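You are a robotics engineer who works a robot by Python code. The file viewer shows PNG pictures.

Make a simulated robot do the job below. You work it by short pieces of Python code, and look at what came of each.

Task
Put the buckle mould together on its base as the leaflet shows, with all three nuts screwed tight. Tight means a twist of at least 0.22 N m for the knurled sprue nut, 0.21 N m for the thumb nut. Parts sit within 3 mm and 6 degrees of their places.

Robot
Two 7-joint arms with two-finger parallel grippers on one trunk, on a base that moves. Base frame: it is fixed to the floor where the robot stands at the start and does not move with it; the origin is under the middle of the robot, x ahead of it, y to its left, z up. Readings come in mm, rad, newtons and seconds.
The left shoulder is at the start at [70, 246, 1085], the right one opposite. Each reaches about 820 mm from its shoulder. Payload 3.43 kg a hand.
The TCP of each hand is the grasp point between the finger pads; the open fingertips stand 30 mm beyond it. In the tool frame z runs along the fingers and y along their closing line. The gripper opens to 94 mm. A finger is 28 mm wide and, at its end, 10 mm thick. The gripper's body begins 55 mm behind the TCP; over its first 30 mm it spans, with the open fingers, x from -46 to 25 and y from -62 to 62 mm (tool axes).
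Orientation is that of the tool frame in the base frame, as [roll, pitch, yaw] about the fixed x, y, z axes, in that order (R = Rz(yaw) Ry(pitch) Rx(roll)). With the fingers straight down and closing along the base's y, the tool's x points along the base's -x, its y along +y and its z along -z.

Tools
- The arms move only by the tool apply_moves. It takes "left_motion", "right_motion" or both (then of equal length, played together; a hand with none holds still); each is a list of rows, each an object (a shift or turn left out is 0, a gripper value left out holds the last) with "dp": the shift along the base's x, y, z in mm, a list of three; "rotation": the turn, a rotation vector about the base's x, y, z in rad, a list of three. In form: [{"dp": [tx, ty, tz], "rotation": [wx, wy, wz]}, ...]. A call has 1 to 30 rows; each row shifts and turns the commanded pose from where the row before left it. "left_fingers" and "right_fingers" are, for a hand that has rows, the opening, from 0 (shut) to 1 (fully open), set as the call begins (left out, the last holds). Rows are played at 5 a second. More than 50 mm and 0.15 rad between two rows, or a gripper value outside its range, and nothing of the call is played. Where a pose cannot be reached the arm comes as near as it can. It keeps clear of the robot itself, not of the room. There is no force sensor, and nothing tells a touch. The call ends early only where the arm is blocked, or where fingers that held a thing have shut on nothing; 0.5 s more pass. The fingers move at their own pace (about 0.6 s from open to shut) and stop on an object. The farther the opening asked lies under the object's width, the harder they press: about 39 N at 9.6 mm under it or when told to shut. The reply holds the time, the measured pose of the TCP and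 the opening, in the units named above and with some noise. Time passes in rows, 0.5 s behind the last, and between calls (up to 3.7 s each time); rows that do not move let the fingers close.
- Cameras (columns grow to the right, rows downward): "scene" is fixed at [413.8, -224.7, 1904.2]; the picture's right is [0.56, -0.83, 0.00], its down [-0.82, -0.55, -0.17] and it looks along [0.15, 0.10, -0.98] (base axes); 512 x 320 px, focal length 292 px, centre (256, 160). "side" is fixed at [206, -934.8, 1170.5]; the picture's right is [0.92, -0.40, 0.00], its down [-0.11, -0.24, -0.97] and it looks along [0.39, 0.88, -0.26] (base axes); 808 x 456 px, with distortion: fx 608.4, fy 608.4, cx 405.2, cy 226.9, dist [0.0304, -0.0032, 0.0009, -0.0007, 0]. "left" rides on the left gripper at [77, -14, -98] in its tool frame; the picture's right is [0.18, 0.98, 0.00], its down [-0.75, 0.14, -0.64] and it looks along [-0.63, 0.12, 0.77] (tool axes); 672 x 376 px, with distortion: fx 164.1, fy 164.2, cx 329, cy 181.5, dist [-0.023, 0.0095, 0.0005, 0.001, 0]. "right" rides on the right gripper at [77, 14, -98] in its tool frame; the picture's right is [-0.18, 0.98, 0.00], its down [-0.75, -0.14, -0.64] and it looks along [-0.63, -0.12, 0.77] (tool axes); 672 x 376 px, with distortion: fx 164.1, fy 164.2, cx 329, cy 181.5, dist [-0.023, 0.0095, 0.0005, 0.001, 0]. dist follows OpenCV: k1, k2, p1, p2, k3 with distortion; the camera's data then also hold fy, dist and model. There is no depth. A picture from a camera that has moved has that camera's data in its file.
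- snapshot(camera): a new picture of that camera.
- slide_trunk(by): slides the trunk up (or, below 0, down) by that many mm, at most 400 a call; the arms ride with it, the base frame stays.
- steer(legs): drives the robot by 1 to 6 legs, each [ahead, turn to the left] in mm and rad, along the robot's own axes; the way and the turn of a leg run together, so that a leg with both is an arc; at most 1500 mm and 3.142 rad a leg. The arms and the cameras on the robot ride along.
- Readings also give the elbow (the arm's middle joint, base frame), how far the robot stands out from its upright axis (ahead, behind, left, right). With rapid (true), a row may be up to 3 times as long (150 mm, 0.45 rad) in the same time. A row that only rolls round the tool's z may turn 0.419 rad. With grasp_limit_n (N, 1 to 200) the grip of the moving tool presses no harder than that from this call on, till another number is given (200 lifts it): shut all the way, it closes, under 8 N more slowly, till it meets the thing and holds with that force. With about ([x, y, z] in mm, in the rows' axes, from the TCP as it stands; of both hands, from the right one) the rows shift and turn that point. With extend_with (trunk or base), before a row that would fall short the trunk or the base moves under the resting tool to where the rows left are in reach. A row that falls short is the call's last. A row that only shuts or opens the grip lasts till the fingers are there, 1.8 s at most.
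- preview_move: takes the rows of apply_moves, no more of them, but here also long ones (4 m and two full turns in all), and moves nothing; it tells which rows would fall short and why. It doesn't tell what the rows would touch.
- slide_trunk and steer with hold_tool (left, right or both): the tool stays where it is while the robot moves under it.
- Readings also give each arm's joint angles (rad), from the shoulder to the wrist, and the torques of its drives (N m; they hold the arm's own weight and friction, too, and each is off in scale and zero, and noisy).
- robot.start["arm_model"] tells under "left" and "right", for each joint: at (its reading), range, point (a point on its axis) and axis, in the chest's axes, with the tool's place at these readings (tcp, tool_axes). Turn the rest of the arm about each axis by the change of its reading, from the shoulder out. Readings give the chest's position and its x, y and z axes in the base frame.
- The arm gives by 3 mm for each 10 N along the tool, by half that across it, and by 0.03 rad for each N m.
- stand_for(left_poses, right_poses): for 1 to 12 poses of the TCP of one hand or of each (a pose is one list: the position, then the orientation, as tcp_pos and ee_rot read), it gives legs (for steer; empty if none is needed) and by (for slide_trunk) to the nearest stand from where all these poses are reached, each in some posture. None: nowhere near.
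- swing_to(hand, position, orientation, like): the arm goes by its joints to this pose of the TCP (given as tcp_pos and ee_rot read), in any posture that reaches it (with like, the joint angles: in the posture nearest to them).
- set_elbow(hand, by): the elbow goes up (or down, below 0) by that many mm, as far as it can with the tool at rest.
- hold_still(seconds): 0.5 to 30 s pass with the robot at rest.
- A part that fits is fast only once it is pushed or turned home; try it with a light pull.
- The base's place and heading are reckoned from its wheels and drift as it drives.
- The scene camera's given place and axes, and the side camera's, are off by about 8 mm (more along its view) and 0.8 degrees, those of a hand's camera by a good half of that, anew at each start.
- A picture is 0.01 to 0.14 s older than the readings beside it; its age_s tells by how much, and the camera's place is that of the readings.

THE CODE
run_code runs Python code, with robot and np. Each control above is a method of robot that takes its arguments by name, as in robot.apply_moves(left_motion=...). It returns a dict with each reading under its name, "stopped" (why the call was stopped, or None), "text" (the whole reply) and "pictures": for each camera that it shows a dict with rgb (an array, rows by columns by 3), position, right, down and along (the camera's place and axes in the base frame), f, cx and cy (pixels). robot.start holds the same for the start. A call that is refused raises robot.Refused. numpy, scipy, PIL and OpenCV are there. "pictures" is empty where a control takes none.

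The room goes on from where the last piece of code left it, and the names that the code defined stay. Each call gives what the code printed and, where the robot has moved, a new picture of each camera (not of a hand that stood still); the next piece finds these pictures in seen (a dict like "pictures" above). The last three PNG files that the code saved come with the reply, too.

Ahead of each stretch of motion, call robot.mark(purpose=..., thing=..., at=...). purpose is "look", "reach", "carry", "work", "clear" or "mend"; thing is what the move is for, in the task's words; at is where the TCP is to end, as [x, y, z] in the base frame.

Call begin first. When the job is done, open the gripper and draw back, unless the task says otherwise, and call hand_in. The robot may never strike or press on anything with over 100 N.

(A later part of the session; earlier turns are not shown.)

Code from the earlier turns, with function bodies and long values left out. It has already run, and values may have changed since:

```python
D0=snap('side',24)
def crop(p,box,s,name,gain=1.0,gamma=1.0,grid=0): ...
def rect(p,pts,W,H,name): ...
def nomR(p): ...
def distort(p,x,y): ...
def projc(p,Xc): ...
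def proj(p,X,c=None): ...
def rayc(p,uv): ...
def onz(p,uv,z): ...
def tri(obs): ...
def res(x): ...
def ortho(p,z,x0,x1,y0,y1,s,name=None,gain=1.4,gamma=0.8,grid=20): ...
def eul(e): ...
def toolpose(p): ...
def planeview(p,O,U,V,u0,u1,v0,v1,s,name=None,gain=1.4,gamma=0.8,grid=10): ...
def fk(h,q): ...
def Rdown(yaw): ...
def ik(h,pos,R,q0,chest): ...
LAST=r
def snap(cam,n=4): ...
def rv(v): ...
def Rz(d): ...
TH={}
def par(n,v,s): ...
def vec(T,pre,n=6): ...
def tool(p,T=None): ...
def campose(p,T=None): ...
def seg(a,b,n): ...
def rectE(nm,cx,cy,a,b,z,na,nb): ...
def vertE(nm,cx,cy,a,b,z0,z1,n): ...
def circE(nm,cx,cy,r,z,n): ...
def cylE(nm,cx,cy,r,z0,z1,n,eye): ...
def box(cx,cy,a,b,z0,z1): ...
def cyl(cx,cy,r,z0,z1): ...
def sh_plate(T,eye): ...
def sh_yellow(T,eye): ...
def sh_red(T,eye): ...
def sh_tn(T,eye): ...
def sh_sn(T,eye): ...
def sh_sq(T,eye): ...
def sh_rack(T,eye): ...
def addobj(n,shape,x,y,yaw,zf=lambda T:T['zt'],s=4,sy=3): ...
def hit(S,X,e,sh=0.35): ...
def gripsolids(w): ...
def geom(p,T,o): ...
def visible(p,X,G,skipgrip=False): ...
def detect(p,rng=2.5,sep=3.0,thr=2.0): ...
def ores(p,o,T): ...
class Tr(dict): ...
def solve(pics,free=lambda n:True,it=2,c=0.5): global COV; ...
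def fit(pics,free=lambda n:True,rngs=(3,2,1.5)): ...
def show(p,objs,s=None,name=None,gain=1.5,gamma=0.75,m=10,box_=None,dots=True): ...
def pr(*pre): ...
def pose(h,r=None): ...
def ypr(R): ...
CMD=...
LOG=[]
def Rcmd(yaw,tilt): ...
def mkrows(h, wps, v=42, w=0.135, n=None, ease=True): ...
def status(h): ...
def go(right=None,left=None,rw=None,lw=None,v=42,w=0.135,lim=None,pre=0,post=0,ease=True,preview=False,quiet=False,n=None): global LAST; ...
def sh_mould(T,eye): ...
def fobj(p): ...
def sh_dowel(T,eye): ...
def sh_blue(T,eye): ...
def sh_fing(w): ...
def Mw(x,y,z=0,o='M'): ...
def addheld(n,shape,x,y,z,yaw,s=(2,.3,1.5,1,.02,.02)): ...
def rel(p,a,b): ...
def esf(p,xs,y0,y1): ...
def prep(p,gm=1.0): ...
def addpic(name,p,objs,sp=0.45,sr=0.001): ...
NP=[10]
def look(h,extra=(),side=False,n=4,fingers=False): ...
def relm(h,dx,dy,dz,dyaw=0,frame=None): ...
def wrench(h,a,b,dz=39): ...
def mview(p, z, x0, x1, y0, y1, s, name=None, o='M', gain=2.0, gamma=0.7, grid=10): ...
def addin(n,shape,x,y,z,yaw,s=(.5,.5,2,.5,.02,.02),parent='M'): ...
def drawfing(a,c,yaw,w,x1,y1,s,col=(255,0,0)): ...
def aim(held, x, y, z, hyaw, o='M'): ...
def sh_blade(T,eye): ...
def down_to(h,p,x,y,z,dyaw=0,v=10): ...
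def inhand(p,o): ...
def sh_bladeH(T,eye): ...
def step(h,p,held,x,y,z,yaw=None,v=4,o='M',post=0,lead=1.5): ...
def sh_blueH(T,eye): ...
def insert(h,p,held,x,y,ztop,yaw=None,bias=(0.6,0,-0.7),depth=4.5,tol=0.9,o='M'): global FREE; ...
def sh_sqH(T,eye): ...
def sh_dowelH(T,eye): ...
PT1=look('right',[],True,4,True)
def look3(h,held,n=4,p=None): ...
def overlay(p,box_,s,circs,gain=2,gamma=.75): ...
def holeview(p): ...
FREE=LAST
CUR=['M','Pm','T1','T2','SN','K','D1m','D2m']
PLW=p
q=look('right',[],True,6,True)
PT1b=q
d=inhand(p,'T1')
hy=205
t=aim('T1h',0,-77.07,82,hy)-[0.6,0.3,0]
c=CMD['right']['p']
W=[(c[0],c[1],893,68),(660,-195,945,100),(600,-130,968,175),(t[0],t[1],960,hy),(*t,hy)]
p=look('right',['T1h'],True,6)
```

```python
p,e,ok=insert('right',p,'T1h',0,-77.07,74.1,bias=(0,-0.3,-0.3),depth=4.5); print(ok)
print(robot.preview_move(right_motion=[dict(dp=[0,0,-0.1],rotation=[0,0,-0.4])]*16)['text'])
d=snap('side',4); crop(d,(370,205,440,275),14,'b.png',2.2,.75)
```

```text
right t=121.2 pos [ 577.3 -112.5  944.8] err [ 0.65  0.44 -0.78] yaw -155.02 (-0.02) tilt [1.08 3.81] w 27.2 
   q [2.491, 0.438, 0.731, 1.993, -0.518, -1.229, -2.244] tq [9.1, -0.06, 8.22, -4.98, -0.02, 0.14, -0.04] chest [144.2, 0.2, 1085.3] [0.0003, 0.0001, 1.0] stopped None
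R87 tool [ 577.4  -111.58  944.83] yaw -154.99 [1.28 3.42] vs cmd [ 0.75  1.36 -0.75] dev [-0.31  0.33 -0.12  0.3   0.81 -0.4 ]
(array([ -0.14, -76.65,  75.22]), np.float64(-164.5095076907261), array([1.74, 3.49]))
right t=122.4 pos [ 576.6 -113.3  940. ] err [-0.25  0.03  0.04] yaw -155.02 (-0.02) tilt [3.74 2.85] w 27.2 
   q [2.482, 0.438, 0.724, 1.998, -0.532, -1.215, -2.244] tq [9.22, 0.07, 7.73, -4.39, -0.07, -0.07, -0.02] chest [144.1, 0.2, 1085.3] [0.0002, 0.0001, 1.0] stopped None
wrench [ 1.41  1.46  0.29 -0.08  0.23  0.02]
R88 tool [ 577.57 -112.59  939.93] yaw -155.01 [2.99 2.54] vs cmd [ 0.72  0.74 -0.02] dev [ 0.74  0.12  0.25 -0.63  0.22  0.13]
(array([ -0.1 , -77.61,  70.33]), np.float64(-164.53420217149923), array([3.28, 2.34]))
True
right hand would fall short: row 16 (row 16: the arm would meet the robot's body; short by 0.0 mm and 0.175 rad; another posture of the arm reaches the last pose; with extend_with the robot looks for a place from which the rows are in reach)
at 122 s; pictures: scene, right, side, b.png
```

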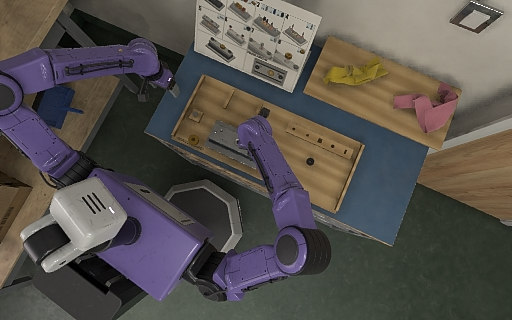

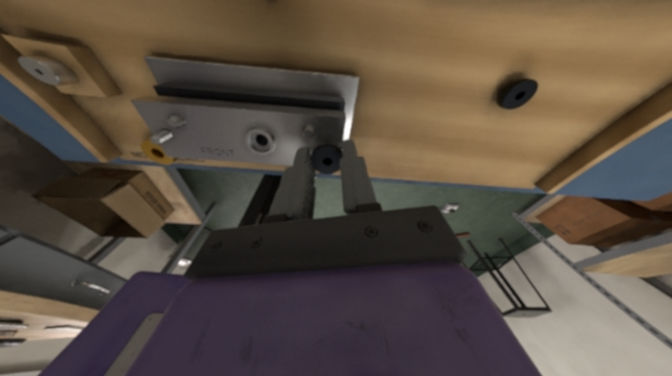

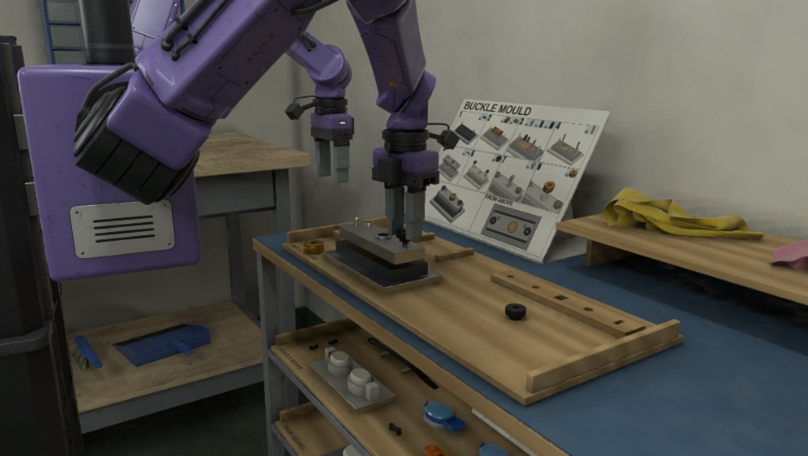

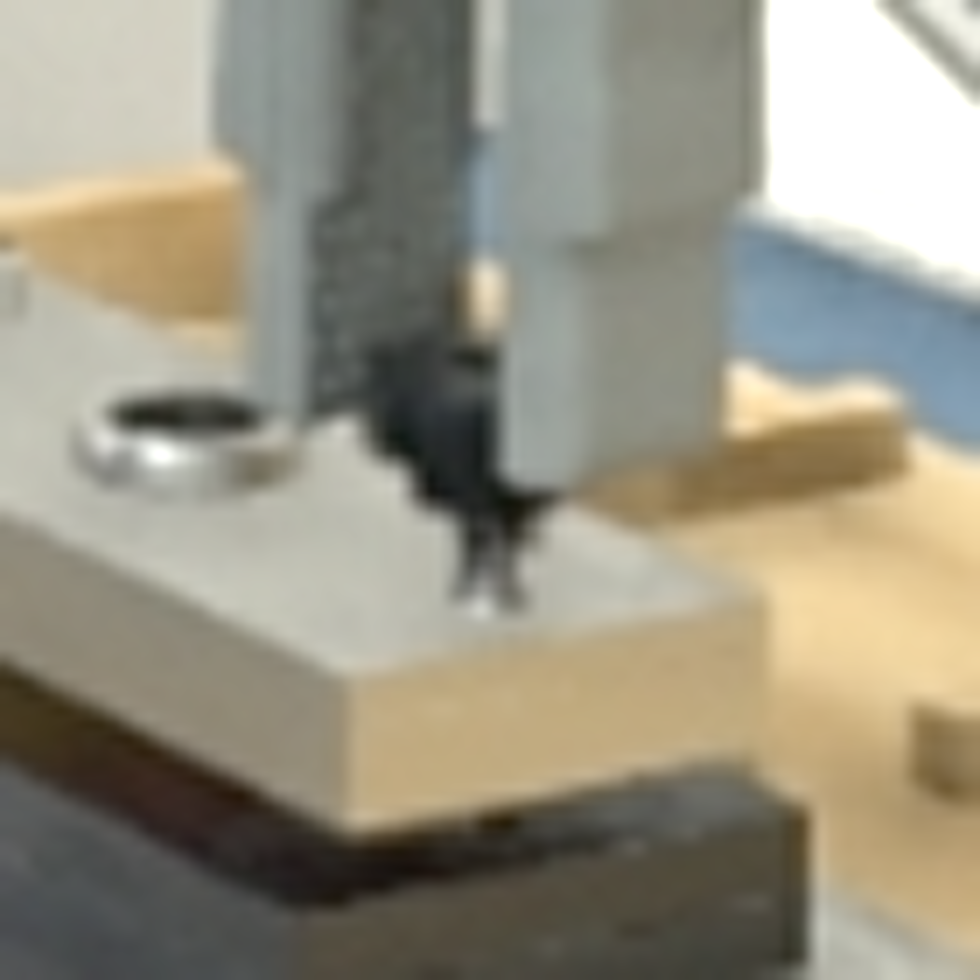

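```python
for k in range(3):
    z0=e[0][2]; dz=max(-5,55.5-z0)
    go(right=[relm('right',0,0.3 if k==0 else 0,dz)],v=2.6,ease=False); print('wrench',wrench('right',FREE,LAST,38))
    p=look('right',['T1h'],False,3); e=rel(p,'T1h','M'); print(e)
    if tool(p)[1][2]-CMD['right']['p'][2]>1.2: break
d=snap('side',4); crop(d,(370,205,440,275),14,'b.png',2.2,.75); show(p,['T1h'],name='a.png',m=25,gain=2.5)
```

```text
right t=123.1 pos [ 577.  -111.8  933.9] err [ 0.2   1.24 -1.06] yaw -155.02 (-0.02) tilt [2.9  4.66] w 27.2 
   q [2.47, 0.435, 0.721, 1.997, -0.545, -1.201, -2.248] tq [8.9, 0.51, 6.57, -4.62, -0.42, -0.38, -0.06] chest [143.8, 0.6, 1085.3] [0.0, 0.0004, 1.0] stopped None
wrench [ 0.19  3.95  1.55 -0.25  0.16 -0.01]
R89 tool [ 577.84 -112.12  934.5 ] yaw -154.99 [2.94 5.21] vs cmd [ 1.04  0.92 -0.46] dev [ 0.68 -0.28  0.01  0.4   0.72 -0.28]
(array([  0.16, -77.17,  64.9 ]), np.float64(-164.51171076034336), array([3.67, 4.98]))
right t=123.7 pos [ 576.9 -112.4  933.6] err [0.1  0.64 3.64] yaw -155.02 (-0.02) tilt [4.59 1.03] w 27.2 
   q [2.466, 0.431, 0.719, 1.997, -0.552, -1.194, -2.246] tq [7.3, -0.45, 5.36, -3.6, -0.36, -0.19, -0.03] chest [143.2, 0.2, 1085.0] [-0.0007, 0.0003, 1.0] stopped None
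wrench [ 0.07  3.28  7.22 -0.27  0.19  0.02]
R90 tool [ 577.55 -111.78  932.86] yaw -155.02 [3.43 2.54] vs cmd [0.75 1.25 2.9 ] dev [ 0.24 -0.22 -0.28 -0.67  0.51 -0.13]
(array([  0.03, -76.79,  63.25]), np.float64(-164.53824419201422), array([3.71, 2.27]))
at 124 s; pictures: scene, right, side, b.png, a.png
```

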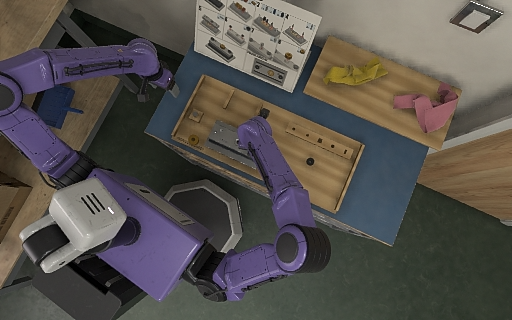

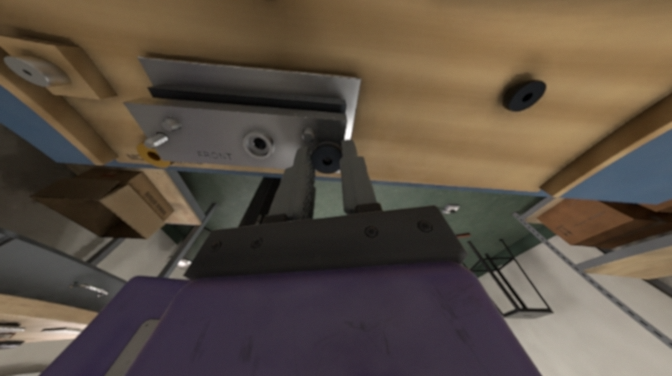

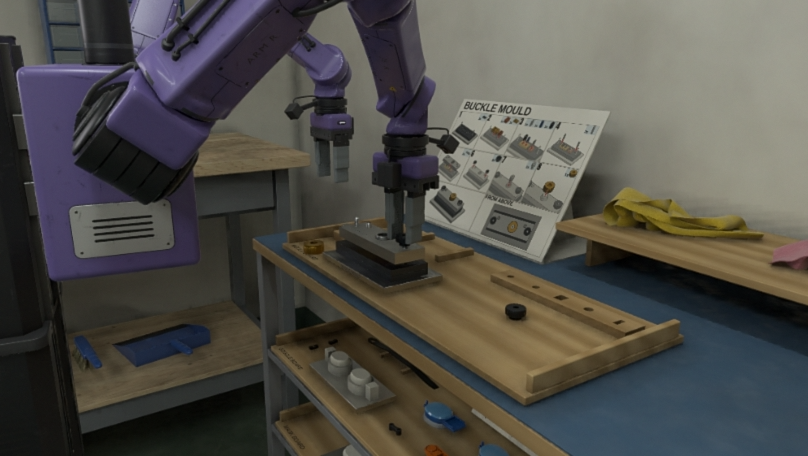

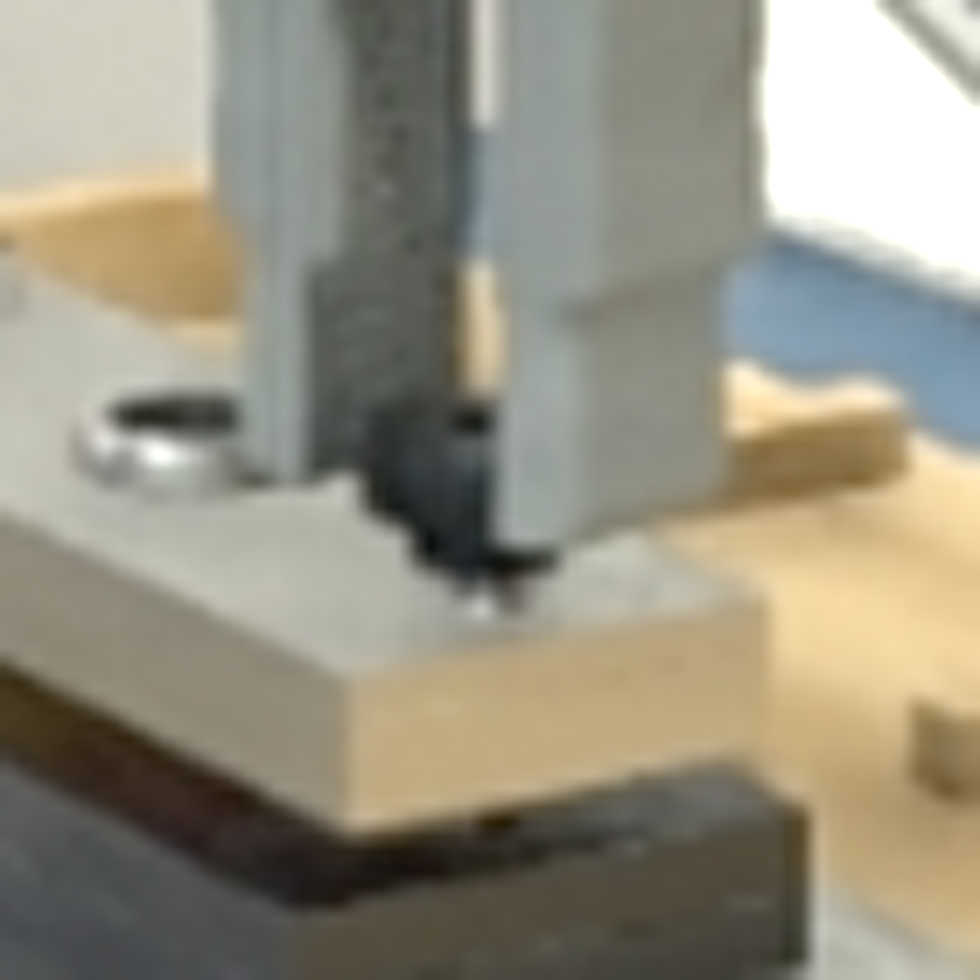

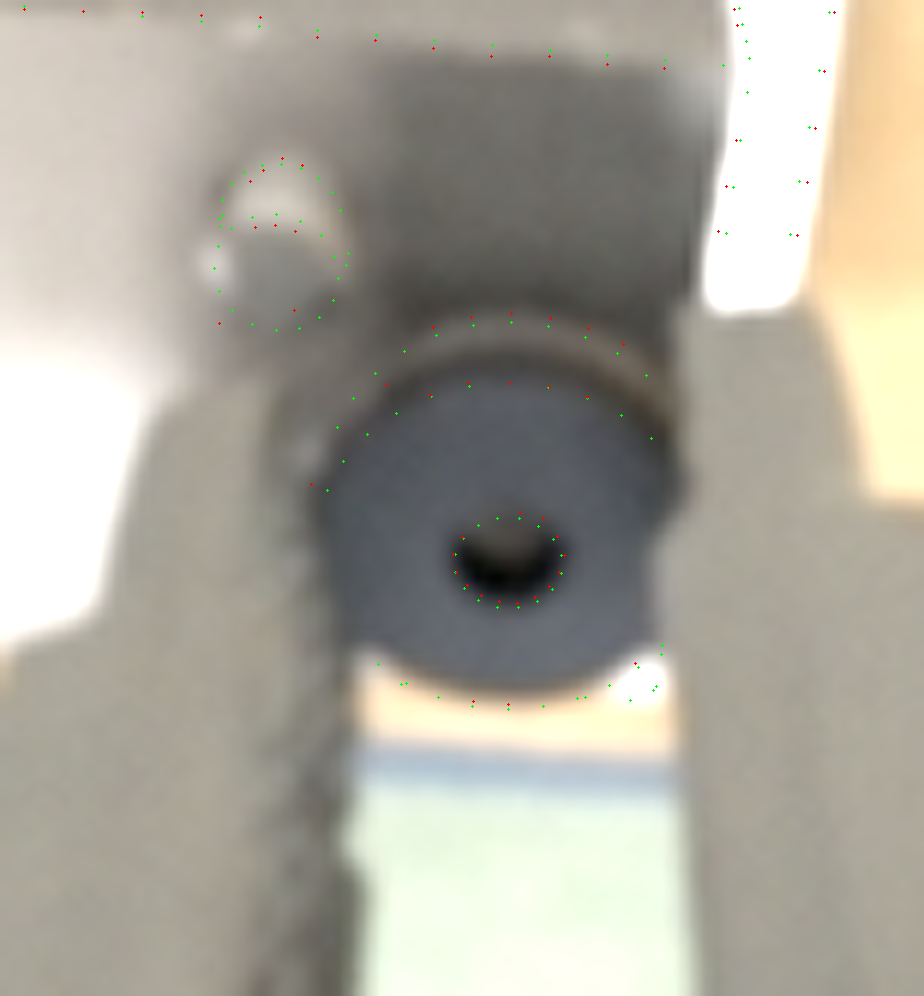

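```python
def turn(h,yaw1,dz=0,center=None,ecc=(0,0),wmax=0.38,fingers=None,lim=None,pre=0,post=0,quiet=False):
    global LAST
    c=CMD[h]; da=yaw1-c['yaw']; n=max(1,int(np.ceil(abs(np.radians(da))/wmax+(0.99 if abs(np.radians(da))>2*wmax else 0))))
    wt=np.ones(n)
    if n>2: wt[0]=wt[-1]=.5
    u=np.cumsum(wt)/wt.sum(); rows=[dict(dp=[0,0,0])]*pre; P0=c['p'].copy(); y0=c['yaw']; Pp,yp=P0.copy(),y0
    for i,s in enumerate(u):
        y=y0+da*s; P_=P0+[0,0,dz*s]
        if center is not None:
            g=np.array(center[:2])-(Rz(y)@[ecc[0],ecc[1],0])[:2]; k=min(1,(i+1)/min(3,n)); P_[:2]=P0[:2]*(1-k)+g*k
        rows.append(dict(dp=(P_-Pp).tolist(),rotation=[0,0,float(np.radians(y-yp))])); Pp,yp=P_,y
    kw={h+'_motion':rows+[dict(dp=[0,0,0])]*post}
    if fingers is not None: kw[h+'_fingers']=fingers/94
    if lim: kw['grasp_limit_n']=lim
    try: LAST=robot.apply_moves(**kw)
    except robot.Refused as ex:
        print('refused:',ex); LAST=robot.apply_moves(rapid=True,**kw)
    CMD[h]=dict(p=Pp,yaw=yp,tilt=c['tilt']); LOG.append(({k:dict(CMD[k]) for k in CMD},{k:v for k,v in LAST.items() if k!='pictures'}))
    if LAST['stopped']: print('STOPPED',LAST['text'])
    if not quiet: status(h)
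CEN=Mw(0,-77.07)-[0.6,0.6,0]
robot.mark(purpose='work',thing='first thumb nut',at=[CEN[0],CEN[1],927])
turn('right',45,-0.6,CEN,(-0.34,-0.06),wmax=0.3); print(wrench('right',FREE,LAST,38))
p=look('right',['T1h'],False,3); e=rel(p,'T1h','M'); print(e)
d=snap('side',4); crop(d,(370,205,440,275),10,'b.png',2.2,.75); show(p,['T1h'],name='a.png',m=25,gain=2.5,s=8)
```

```text
right t=126.3 pos [ 577.1 -111.7  929.4] err [-0.25  0.35  0.04] yaw 45.13 (0.13) tilt [-0.42 -1.83] w 27.1 
   q [2.786, -0.152, 0.319, 1.998, 0.267, -0.883, -0.227] tq [6.65, 3.29, -0.13, -4.36, -0.01, 0.03, 0.05] chest [143.5, -0.0, 1085.4] [-0.0004, 0.0001, 1.0] stopped None
[-8.06 17.68  3.75 -3.47 -1.74  0.22]
R91 tool [ 577.77 -111.46  930.26] yaw 45.14 [-0.14 -0.39] vs cmd [0.42 0.59 0.91] dev [0.37 0.1  0.95 0.85 0.43 0.05]
(array([ -0.16, -77.06,  60.66]), np.float64(35.61887247257275), array([-0.01, -0.64]))
at 126 s; pictures: scene, right, side, b.png, a.png
```

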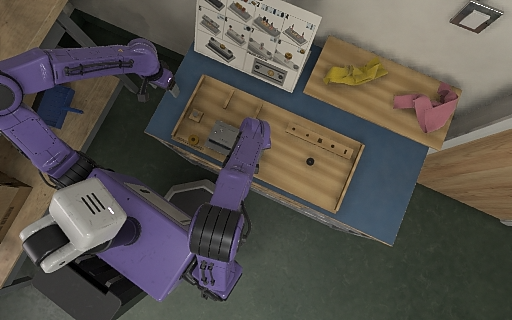

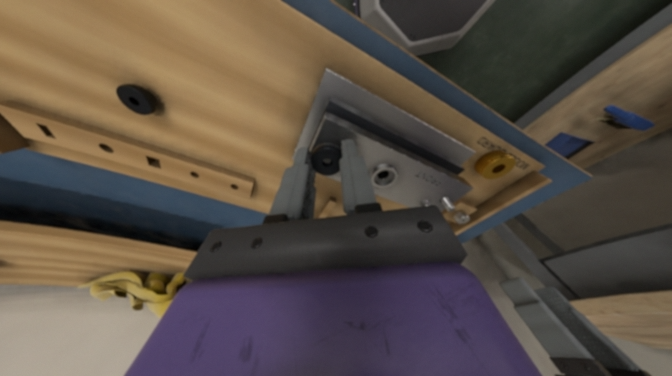

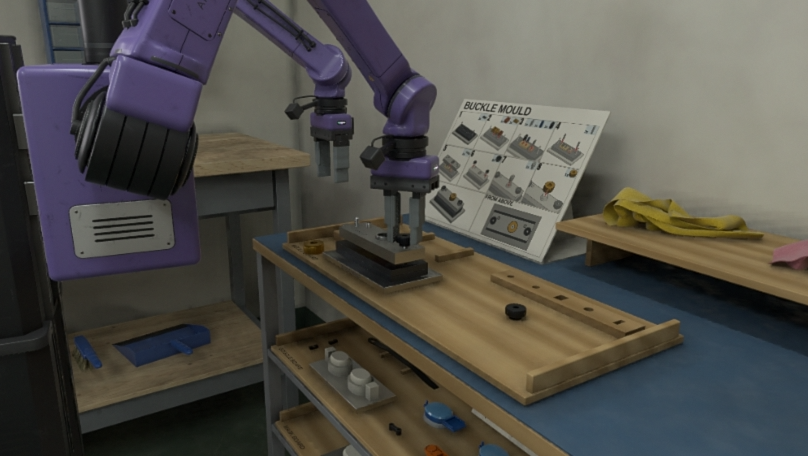

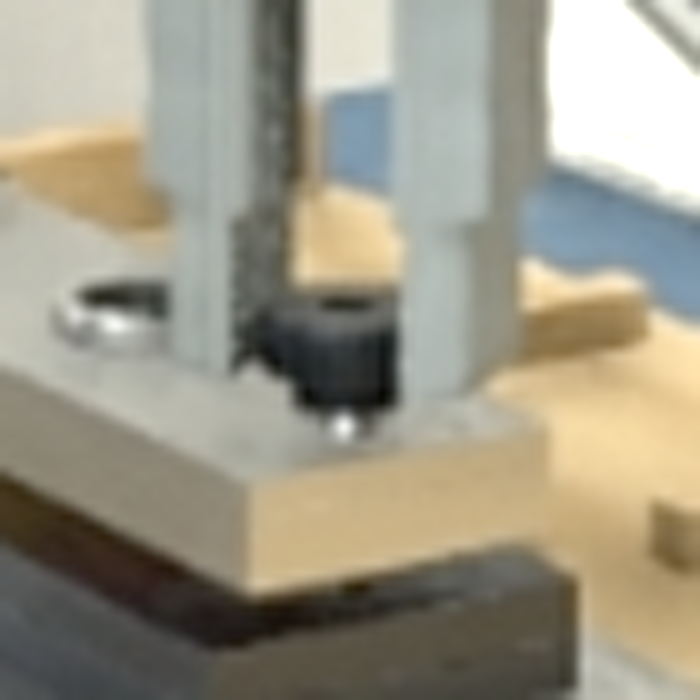

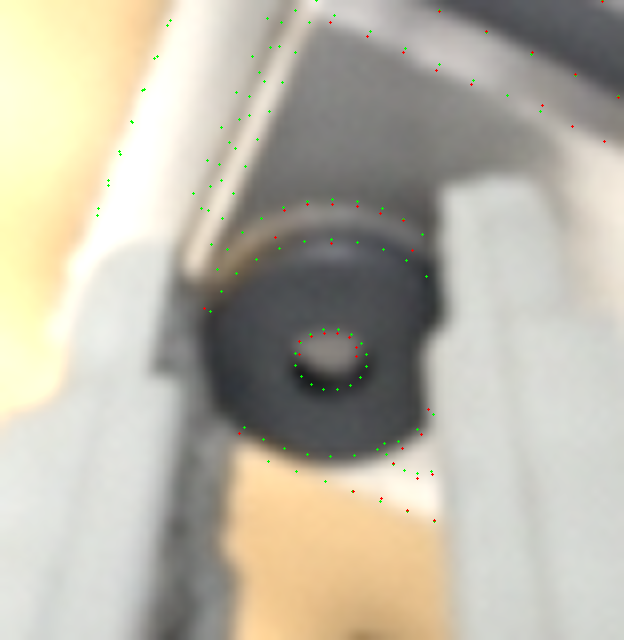

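```python
print(robot.preview_move(right_motion=[dict(dp=[0,0,-0.1],rotation=[0,0,-0.3])]*10)['text'])
turn('right',-105,-1.2,CEN,(-0.34,-0.06),wmax=0.3)
p=look('right',['T1h'],False,3); e=rel(p,'T1h','M'); print(e)
d=snap('side',4); crop(d,(370,205,440,275),10,'b.png',2.2,.75); show(p,['T1h'],name='a.png',m=25,gain=2.5,s=8)
```

```text
every row is in reach
right t=128.8 pos [ 577.6 -112.7  930.2] err [ 0.48 -0.03  2.04] yaw -105.17 (-0.17) tilt [1.64 2.24] w 27.0 
   q [2.791, -0.171, 0.307, 1.998, 0.305, -0.885, 2.367] tq [6.97, 3.21, 0.22, -4.5, 0.25, 0.16, 0.05] chest [143.5, 0.2, 1085.4] [-0.0004, 0.0002, 1.0] stopped None
R92 tool [ 577.89 -112.31  929.62] yaw -105.20 [0.8  1.67] vs cmd [0.76 0.36 1.47] dev [-0.3   0.63 -0.4   0.26  0.34 -0.2 ]
(array([  0.06, -77.29,  60.02]), np.float64(-114.72125190559849), array([0.76, 1.66]))
at 129 s; pictures: scene, right, side, b.png, a.png
```

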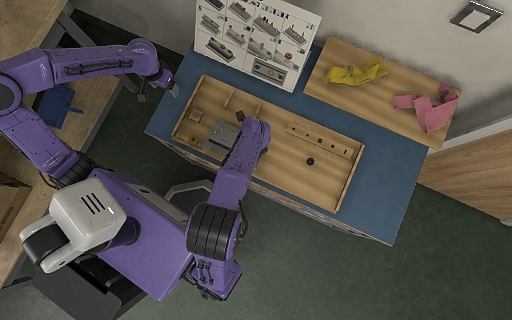

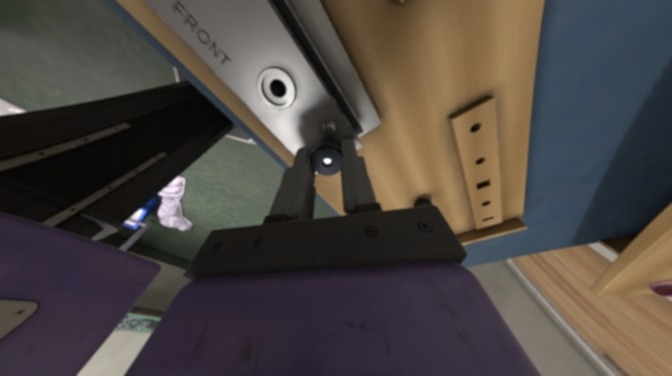

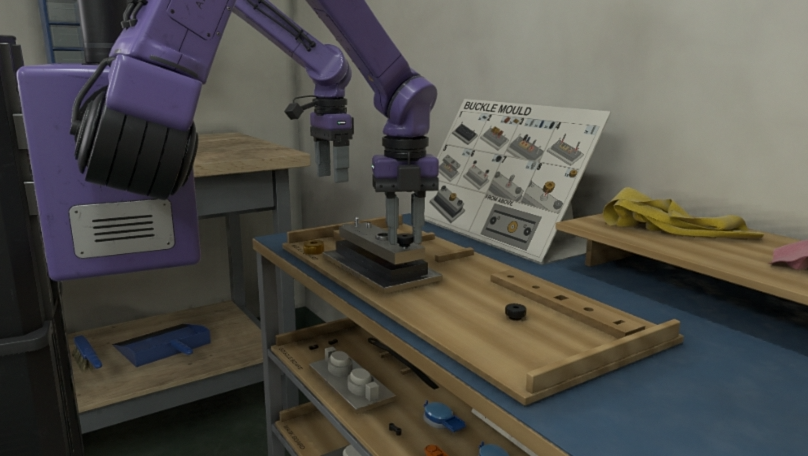

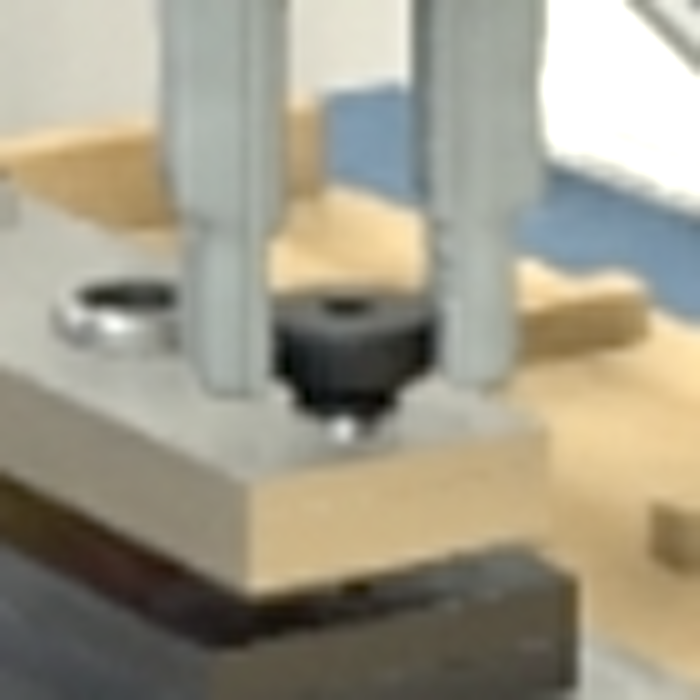

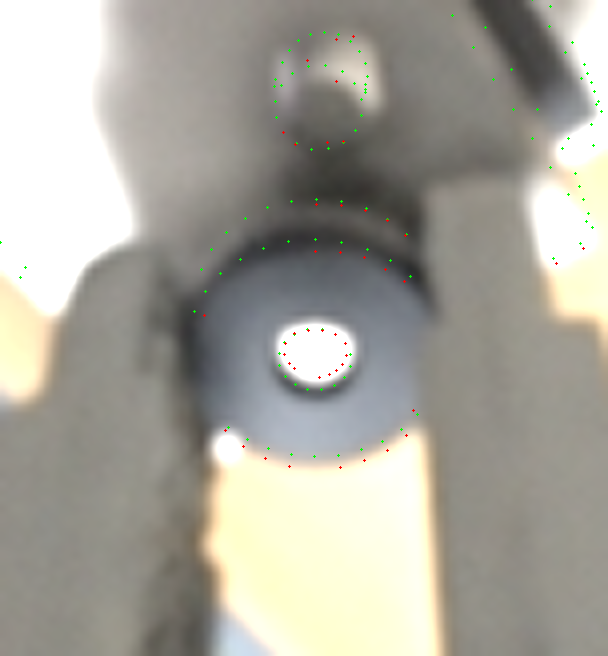

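```python
def nutz(h,name,shape,x,y,z,extra=()):
    # measure a nut sitting on its thread in a fresh hand and side picture
    nm=name+str(NP[0]+1); addin(nm,shape,x,y,z,0,s=(.3,.3,2,.01,.002,.002))
    p=look(h,[nm]+list(extra),True,4); fit([p,p['side']],lambda n:n.startswith((nm+'.','p_'+p['name']+'_')),(2,1.5)); d=inhand(p,nm)[0]
    print('  nut at',[round(TH[nm+'.'+k],2) for k in 'xyz'],'in hand',d); return p,nm
turn('right',190,2.0,CEN,fingers=36,pre=1)
p,nm=nutz('right','Ta',sh_tn,0,-77.07,60)
go(right=[],rw=0,n=1,lim=16)
p=look('right',[nm],False,3); z0=tool(p)[1][2]
turn('right',-120,-1.3,CEN,wmax=0.34)
p,nm=nutz('right','Ta',sh_tn,0,-77.07,59); print('sank',z0-tool(p)[1][2])
show(p['side'],[],name='b.png',box_=(370,205,440,275),gain=2.2,s=10); show(p,[nm],name='a.png',m=25,gain=2,s=8)
```

```text
right t=132.8 pos [ 578.  -111.4  928.1] err [ 0.85  0.93 -2.06] yaw -169.80 (0.20) tilt [-1.29  3.83] w 36.2 
   q [2.023, 0.689, 1.19, 1.995, -0.794, -1.634, -1.62] tq [10.19, -0.82, 11.56, -2.35, 0.11, -0.13, -0.06] chest [144.0, -0.5, 1084.6] [0.0002, -0.0001, 1.0] stopped None
R93 tool [ 578.99 -111.47  928.91] yaw -169.86 [-2.45  3.1 ] vs cmd [ 1.84  0.86 -1.25] dev [ 0.73  0.6   0.3  -0.1   0.45 -0.54]
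  nut at [np.float64(0.25), np.float64(-76.96), np.float64(61.81)] in hand [  0.84  -0.06 -35.92]
right t=133.8 pos [ 578.  -111.1  928.1] err [ 0.85  1.23 -2.06] yaw -169.80 (0.20) tilt [-1.92  1.69] w 27.2 
   q [2.025, 0.691, 1.19, 1.997, -0.794, -1.632, -1.62] tq [10.05, -0.83, 10.53, -2.08, 0.26, -0.3, 0.01] chest [144.2, -0.1, 1084.6] [0.0005, 0.0003, 1.0] stopped None
R94 tool [ 578.93 -111.07  928.87] yaw -169.87 [-3.01  1.45] vs cmd [ 1.78  1.27 -1.29] dev [ 0.68  0.71  0.29 -0.14  0.26 -0.68]
right t=137.7 pos [ 578.5 -111.   928. ] err [ 1.35  1.33 -0.86] yaw -120.30 (-0.30) tilt [2.17 1.73] w 27.1 
   q [2.801, -0.211, 0.29, 2.0, 0.374, -0.883, 2.576] tq [7.85, 4.13, -1.43, -5.02, -0.06, -0.51, -0.04] chest [144.2, 0.0, 1084.5] [0.0004, 0.0004, 1.0] stopped None
R95 tool [ 578.48 -110.81  927.81] yaw -120.29 [2.38 2.17] vs cmd [ 1.32  1.52 -1.05] dev [ 0.24  0.43 -0.74  0.78  0.75  0.48]
  nut at [np.float64(0.03), np.float64(-77.09), np.float64(60.64)] in hand [  1.12  -0.07 -35.96]
sank 1.0411422639790544
at 138 s; pictures: scene, right, side, b.png, a.png
```

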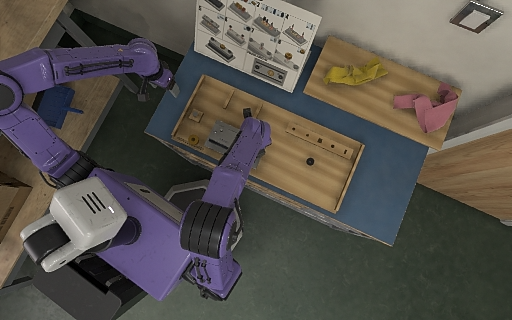

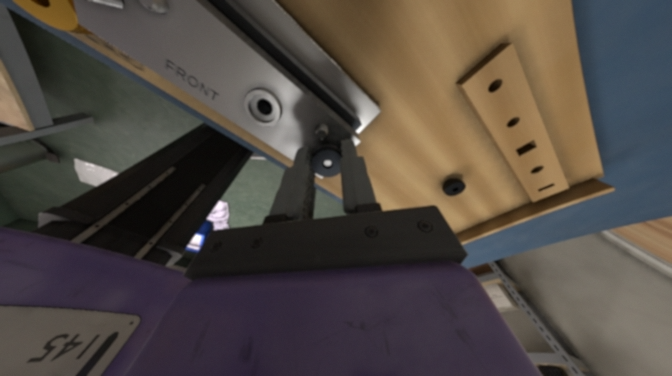

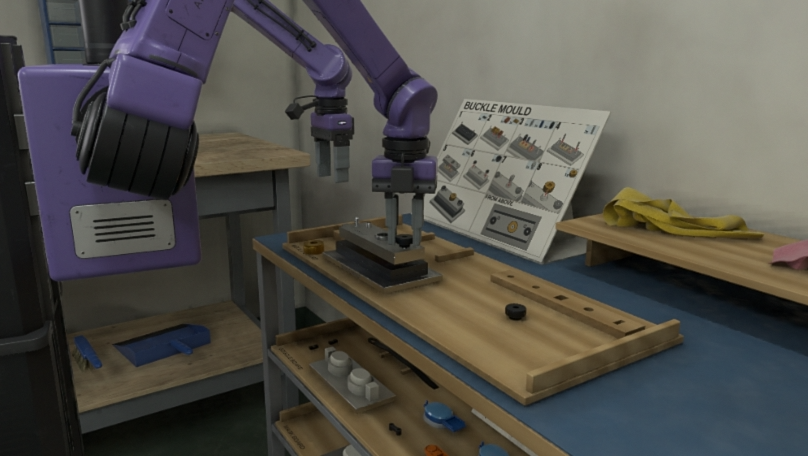

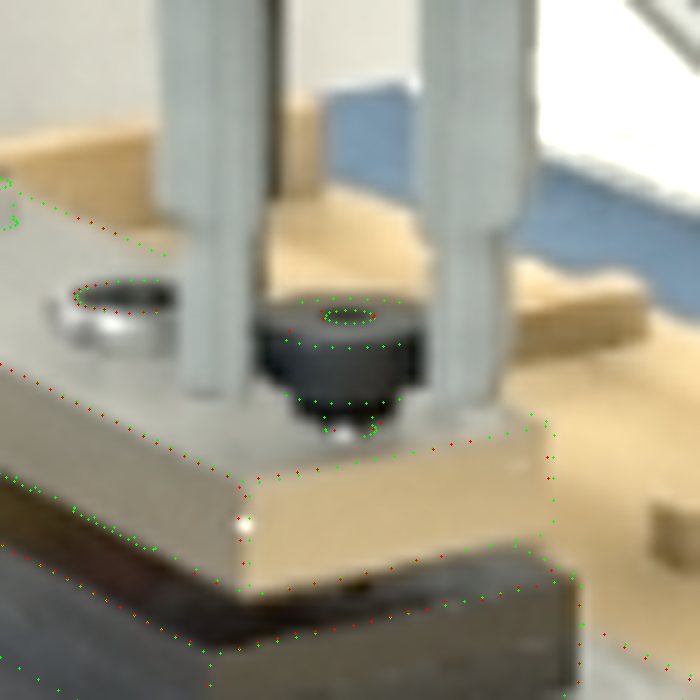

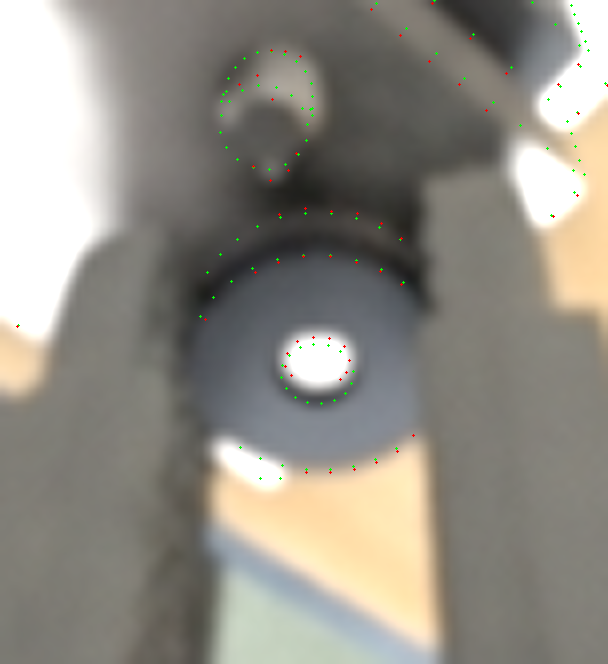

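```python
CEN=Mw(0,-77.07)-[1.2,1.1,0]
def stroke(h,cen,y0,y1,zc,dz,name,shape,nx,ny,nz,op,lim,wmax=0.36):
    turn(h,y0,zc-CMD[h]['p'][2],cen,fingers=op,pre=1,wmax=0.41,quiet=True)
    turn(h,y1,dz,cen,wmax=wmax,fingers=0,lim=lim,pre=1)
    return nutz(h,name,shape,nx,ny,nz)
zz=60.6
for k in range(2):
    p,nm=stroke('right',CEN,185,-125,930.2,-1.1,'Ta',sh_tn,0,-77.07,zz-1.1,36,16); zz=TH[nm+'.z']
    if abs(LAST['right_joint torques'][6])>0.17: break
show(p['side'],[],name='b.png',box_=(370,205,440,275),gain=2.2,s=10); show(p,[nm],name='a.png',m=25,gain=2,s=8)
```

```text
right t=146.0 pos [ 576.6 -111.6  927.1] err [ 0.05  1.23 -2.  ] yaw -125.28 (-0.28) tilt [ 0.14 -3.27] w 27.3 
   q [2.812, -0.232, 0.281, 2.007, 0.407, -0.88, 2.634] tq [7.56, 3.97, -1.18, -4.69, -0.01, -0.51, 0.05] chest [144.3, -0.1, 1084.6] [0.0005, 0.0003, 1.0] stopped None
R96 tool [ 577.78 -111.93  927.45] yaw -125.15 [ 1.66 -2.79] vs cmd [ 1.23  0.91 -1.65] dev [ 0.53 -0.04  0.12  0.79  0.17  1.51]
  nut at [np.float64(0.19), np.float64(-77.03), np.float64(59.89)] in hand [ -0.16  -0.05 -36.38]
right t=154.7 pos [ 579.3 -109.9  928.3] err [ 2.75  2.93 -0.8 ] yaw -125.51 (-0.51) tilt [ 4.76 -0.21] w 27.1 
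   q [2.803, -0.218, 0.284, 2.0, 0.391, -0.881, 2.649] tq [8.7, 3.87, -3.89, -4.18, -0.7, -0.99, 0.04] chest [143.8, 0.3, 1086.3] [0.0007, 0.0013, 1.0] stopped None
R97 tool [ 579.14 -109.81  927.99] yaw -125.48 [ 6.   -0.77] vs cmd [ 2.58  3.02 -1.11] dev [ 0.41 -0.39  0.28  0.43 -0.43  0.03]
  nut at [np.float64(0.08), np.float64(-77.07), np.float64(58.69)] in hand [  2.53   0.18 -38.05]
at 155 s; pictures: scene, right, side, b.png, a.png
```

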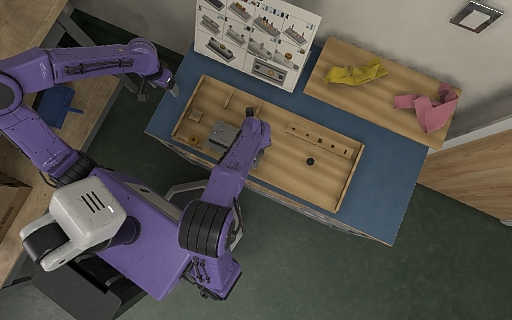

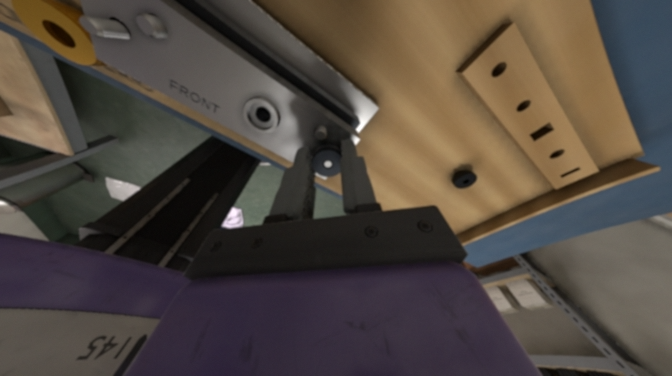

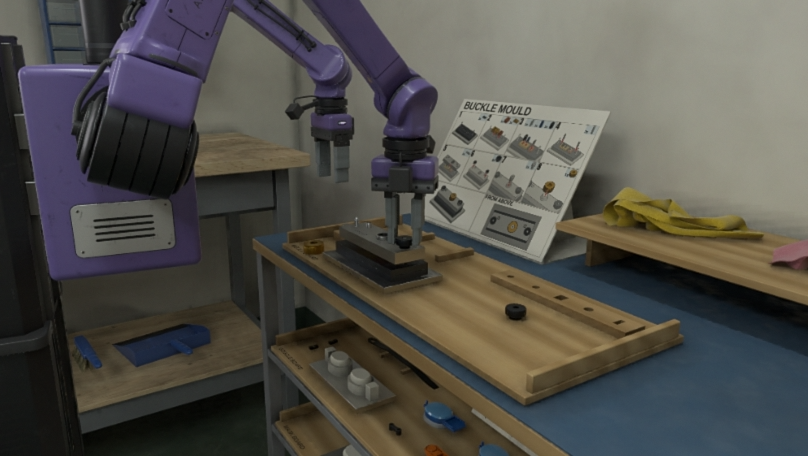

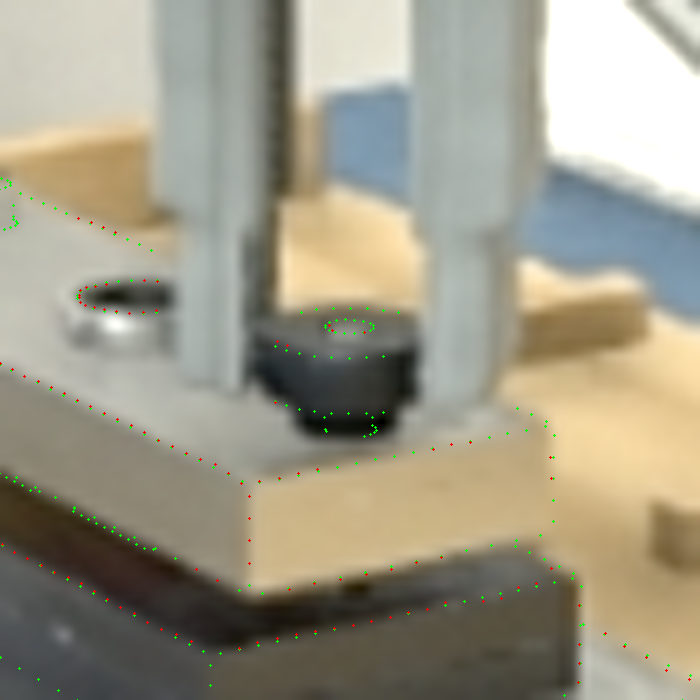

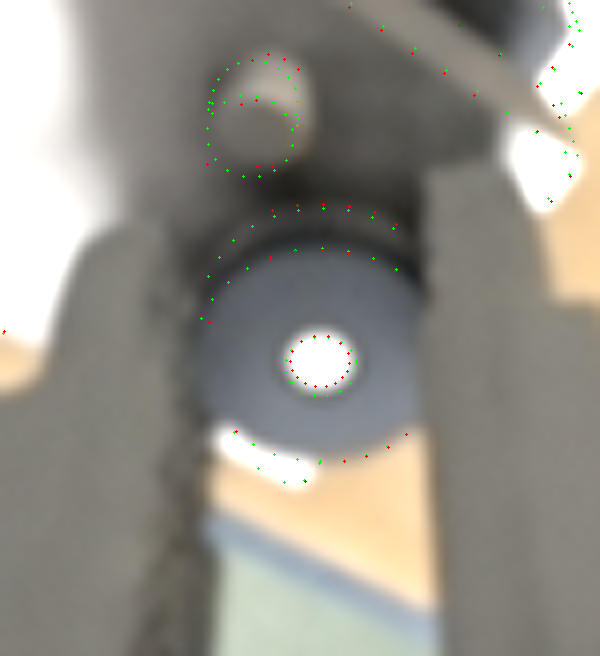

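```python
def stroke(h,cen,y0,y1,zc,dz,name,shape,nx,ny,nz,op,lim,wmax=0.34):
    turn(h,y0,zc-CMD[h]['p'][2],cen,fingers=op,pre=1,wmax=0.40,quiet=True)
    p=look(h,[],False,3); Rt,tt=tool(p); ec=(Rt@Rdown(0).T).T@(Mw(nx,ny,nz+10)-tt); print('  ecc',ec,'tq7',LAST[h+'_joint torques'][6])
    turn(h,y1,dz,cen,ec[:2]*[1,0],wmax=wmax,fingers=0,lim=lim,pre=1)
    return nutz(h,name,shape,nx,ny,nz)
p,nm=stroke('right',CEN,140,-125,929.9,-0.9,'Ta',sh_tn,0,-77.07,57.8,36,16)
show(p['side'],[],name='b.png',box_=(370,205,440,275),gain=2.2,s=10); show(p,[nm],name='a.png',m=25,gain=2,s=8)
```

```text
R98 tool [ 577.61 -112.71  928.58] yaw 139.82 [-0.16  0.75] vs cmd [ 1.05  0.12 -1.32] dev [-0.18 -0.42  0.03  0.3   0.16  0.12]
  ecc [  0.51  -0.86 -29.55] tq7 -0.04
right t=162.4 pos [ 578.1 -110.6  928.5] err [ 1.25  1.81 -0.5 ] yaw -125.51 (-0.51) tilt [ 6.63 -7.92] w 27.0 
   q [2.803, -0.211, 0.288, 2.004, 0.377, -0.873, 2.656] tq [7.74, 3.62, -3.04, -4.15, -0.5, -0.54, 0.04] chest [144.5, 0.7, 1085.5] [0.0, 0.001, 1.0] stopped None
R99 tool [ 578.55 -110.42  927.85] yaw -125.40 [ 7.63 -6.88] vs cmd [ 1.71  1.99 -1.15] dev [-0.1   0.33 -0.44  0.7   0.88  2.98]
  nut at [np.float64(-0.01), np.float64(-77.02), np.float64(58.13)] in hand [  1.89   0.01 -38.5 ]
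at 162 s; pictures: scene, side, b.png, a.png
```

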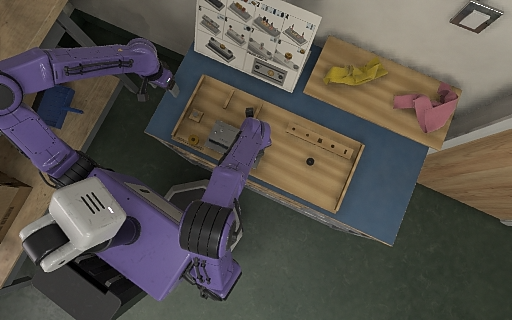

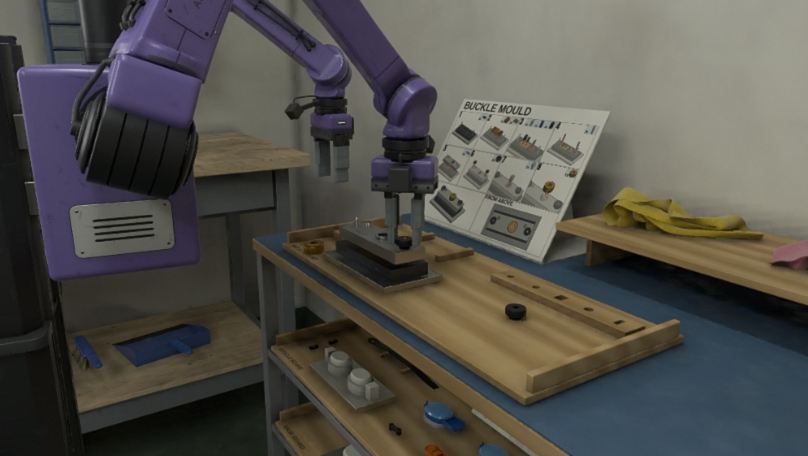

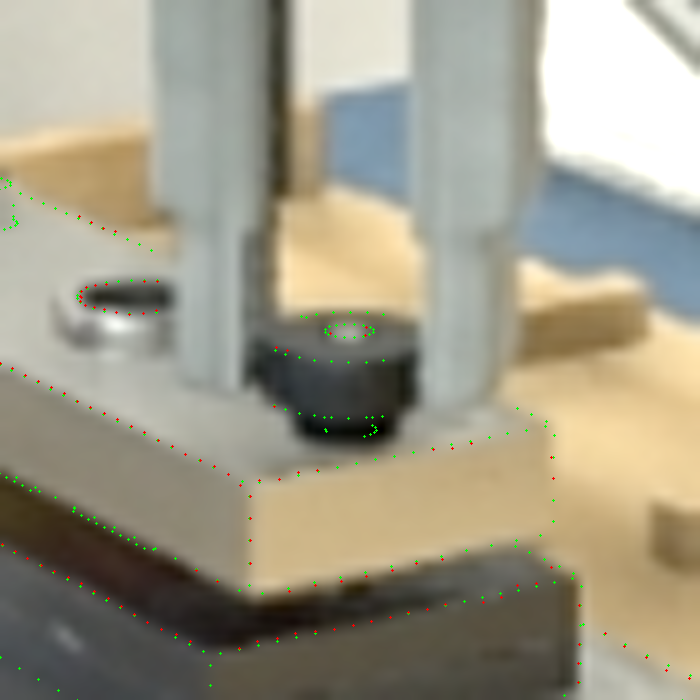

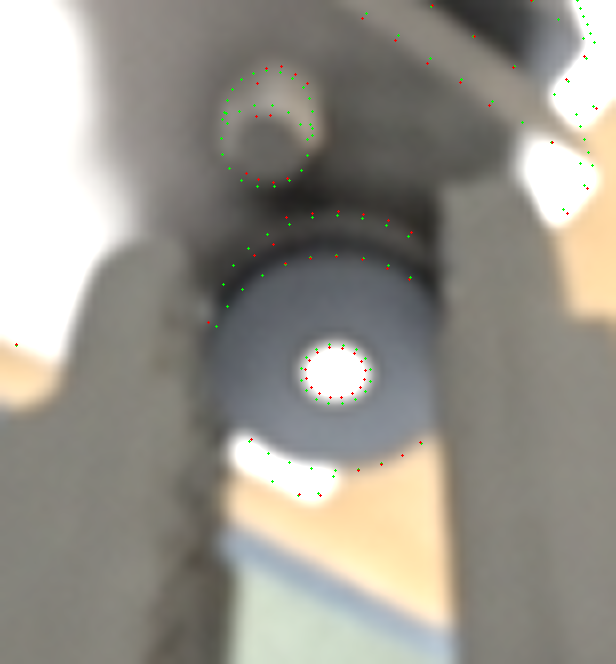

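```python
import inspect
robot.mark(purpose='work', thing='thumb nut', at=[577.8,-111.7,928.5])
h='right'
turn(h,120,929.2-CMD[h]['p'][2],CEN,fingers=36,pre=1,wmax=0.40,quiet=True)
p=look(h,[],False,3); Rt,tt=tool(p); ec=(Rt@Rdown(0).T).T@(Mw(0,-77.07,67.8)-tt); print('  ecc',ec,'tq7',LAST[h+'_joint torques'][6])
turn(h,0,-0.3,CEN,ec[:2]*[1,0],wmax=0.3,fingers=0,lim=16,pre=2)
print(LAST['right_joint torques'],LAST['right_width'])
p,nm=nutz(h,'Ta',sh_tn,0,-77.07,57.8)
for i in range(4):
    r=robot.snapshot(camera='side'); print(r.get('time_s'),r.get('right_joint torques'),r.get('right_ee_rot'))
```

```text
R100 tool [ 577.07 -111.77  928.02] yaw 119.87 [0.01 0.06] vs cmd [ 0.51  1.06 -1.18] dev [0.09 0.19 0.11 0.1  0.   0.01]
  ecc [ -0.31  -0.62 -29.  ] tq7 -0.1
right t=168.8 pos [ 572.7 -111.8  927.9] err [-4.16  1.03 -1.  ] yaw -0.03 (-0.03) tilt [-2.59  7.  ] w 27.2 
   q [2.576, 0.278, 0.579, 2.004, -0.393, -1.044, 1.154] tq [9.63, 1.46, 4.49, -7.67, -0.81, 0.75, 0.2] chest [142.8, 0.5, 1085.1] [-0.0014, 0.0004, 1.0] stopped None
[9.63, 1.46, 4.49, -7.67, -0.81, 0.75, 0.2] 27.2
R101 tool [ 573.55 -111.57  927.42] yaw -0.02 [-3.8   6.42] vs cmd [-3.31  1.26 -1.48] dev [-0.17  0.05 -0.11 -1.53 -0.79  0.87]
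  nut at [np.float64(-0.06), np.float64(-77.16), np.float64(56.73)] in hand [  4.43  -0.13 -39.39]
None None None
None None None
None None None
None None None
at 169 s; pictures: scene, right, side
```

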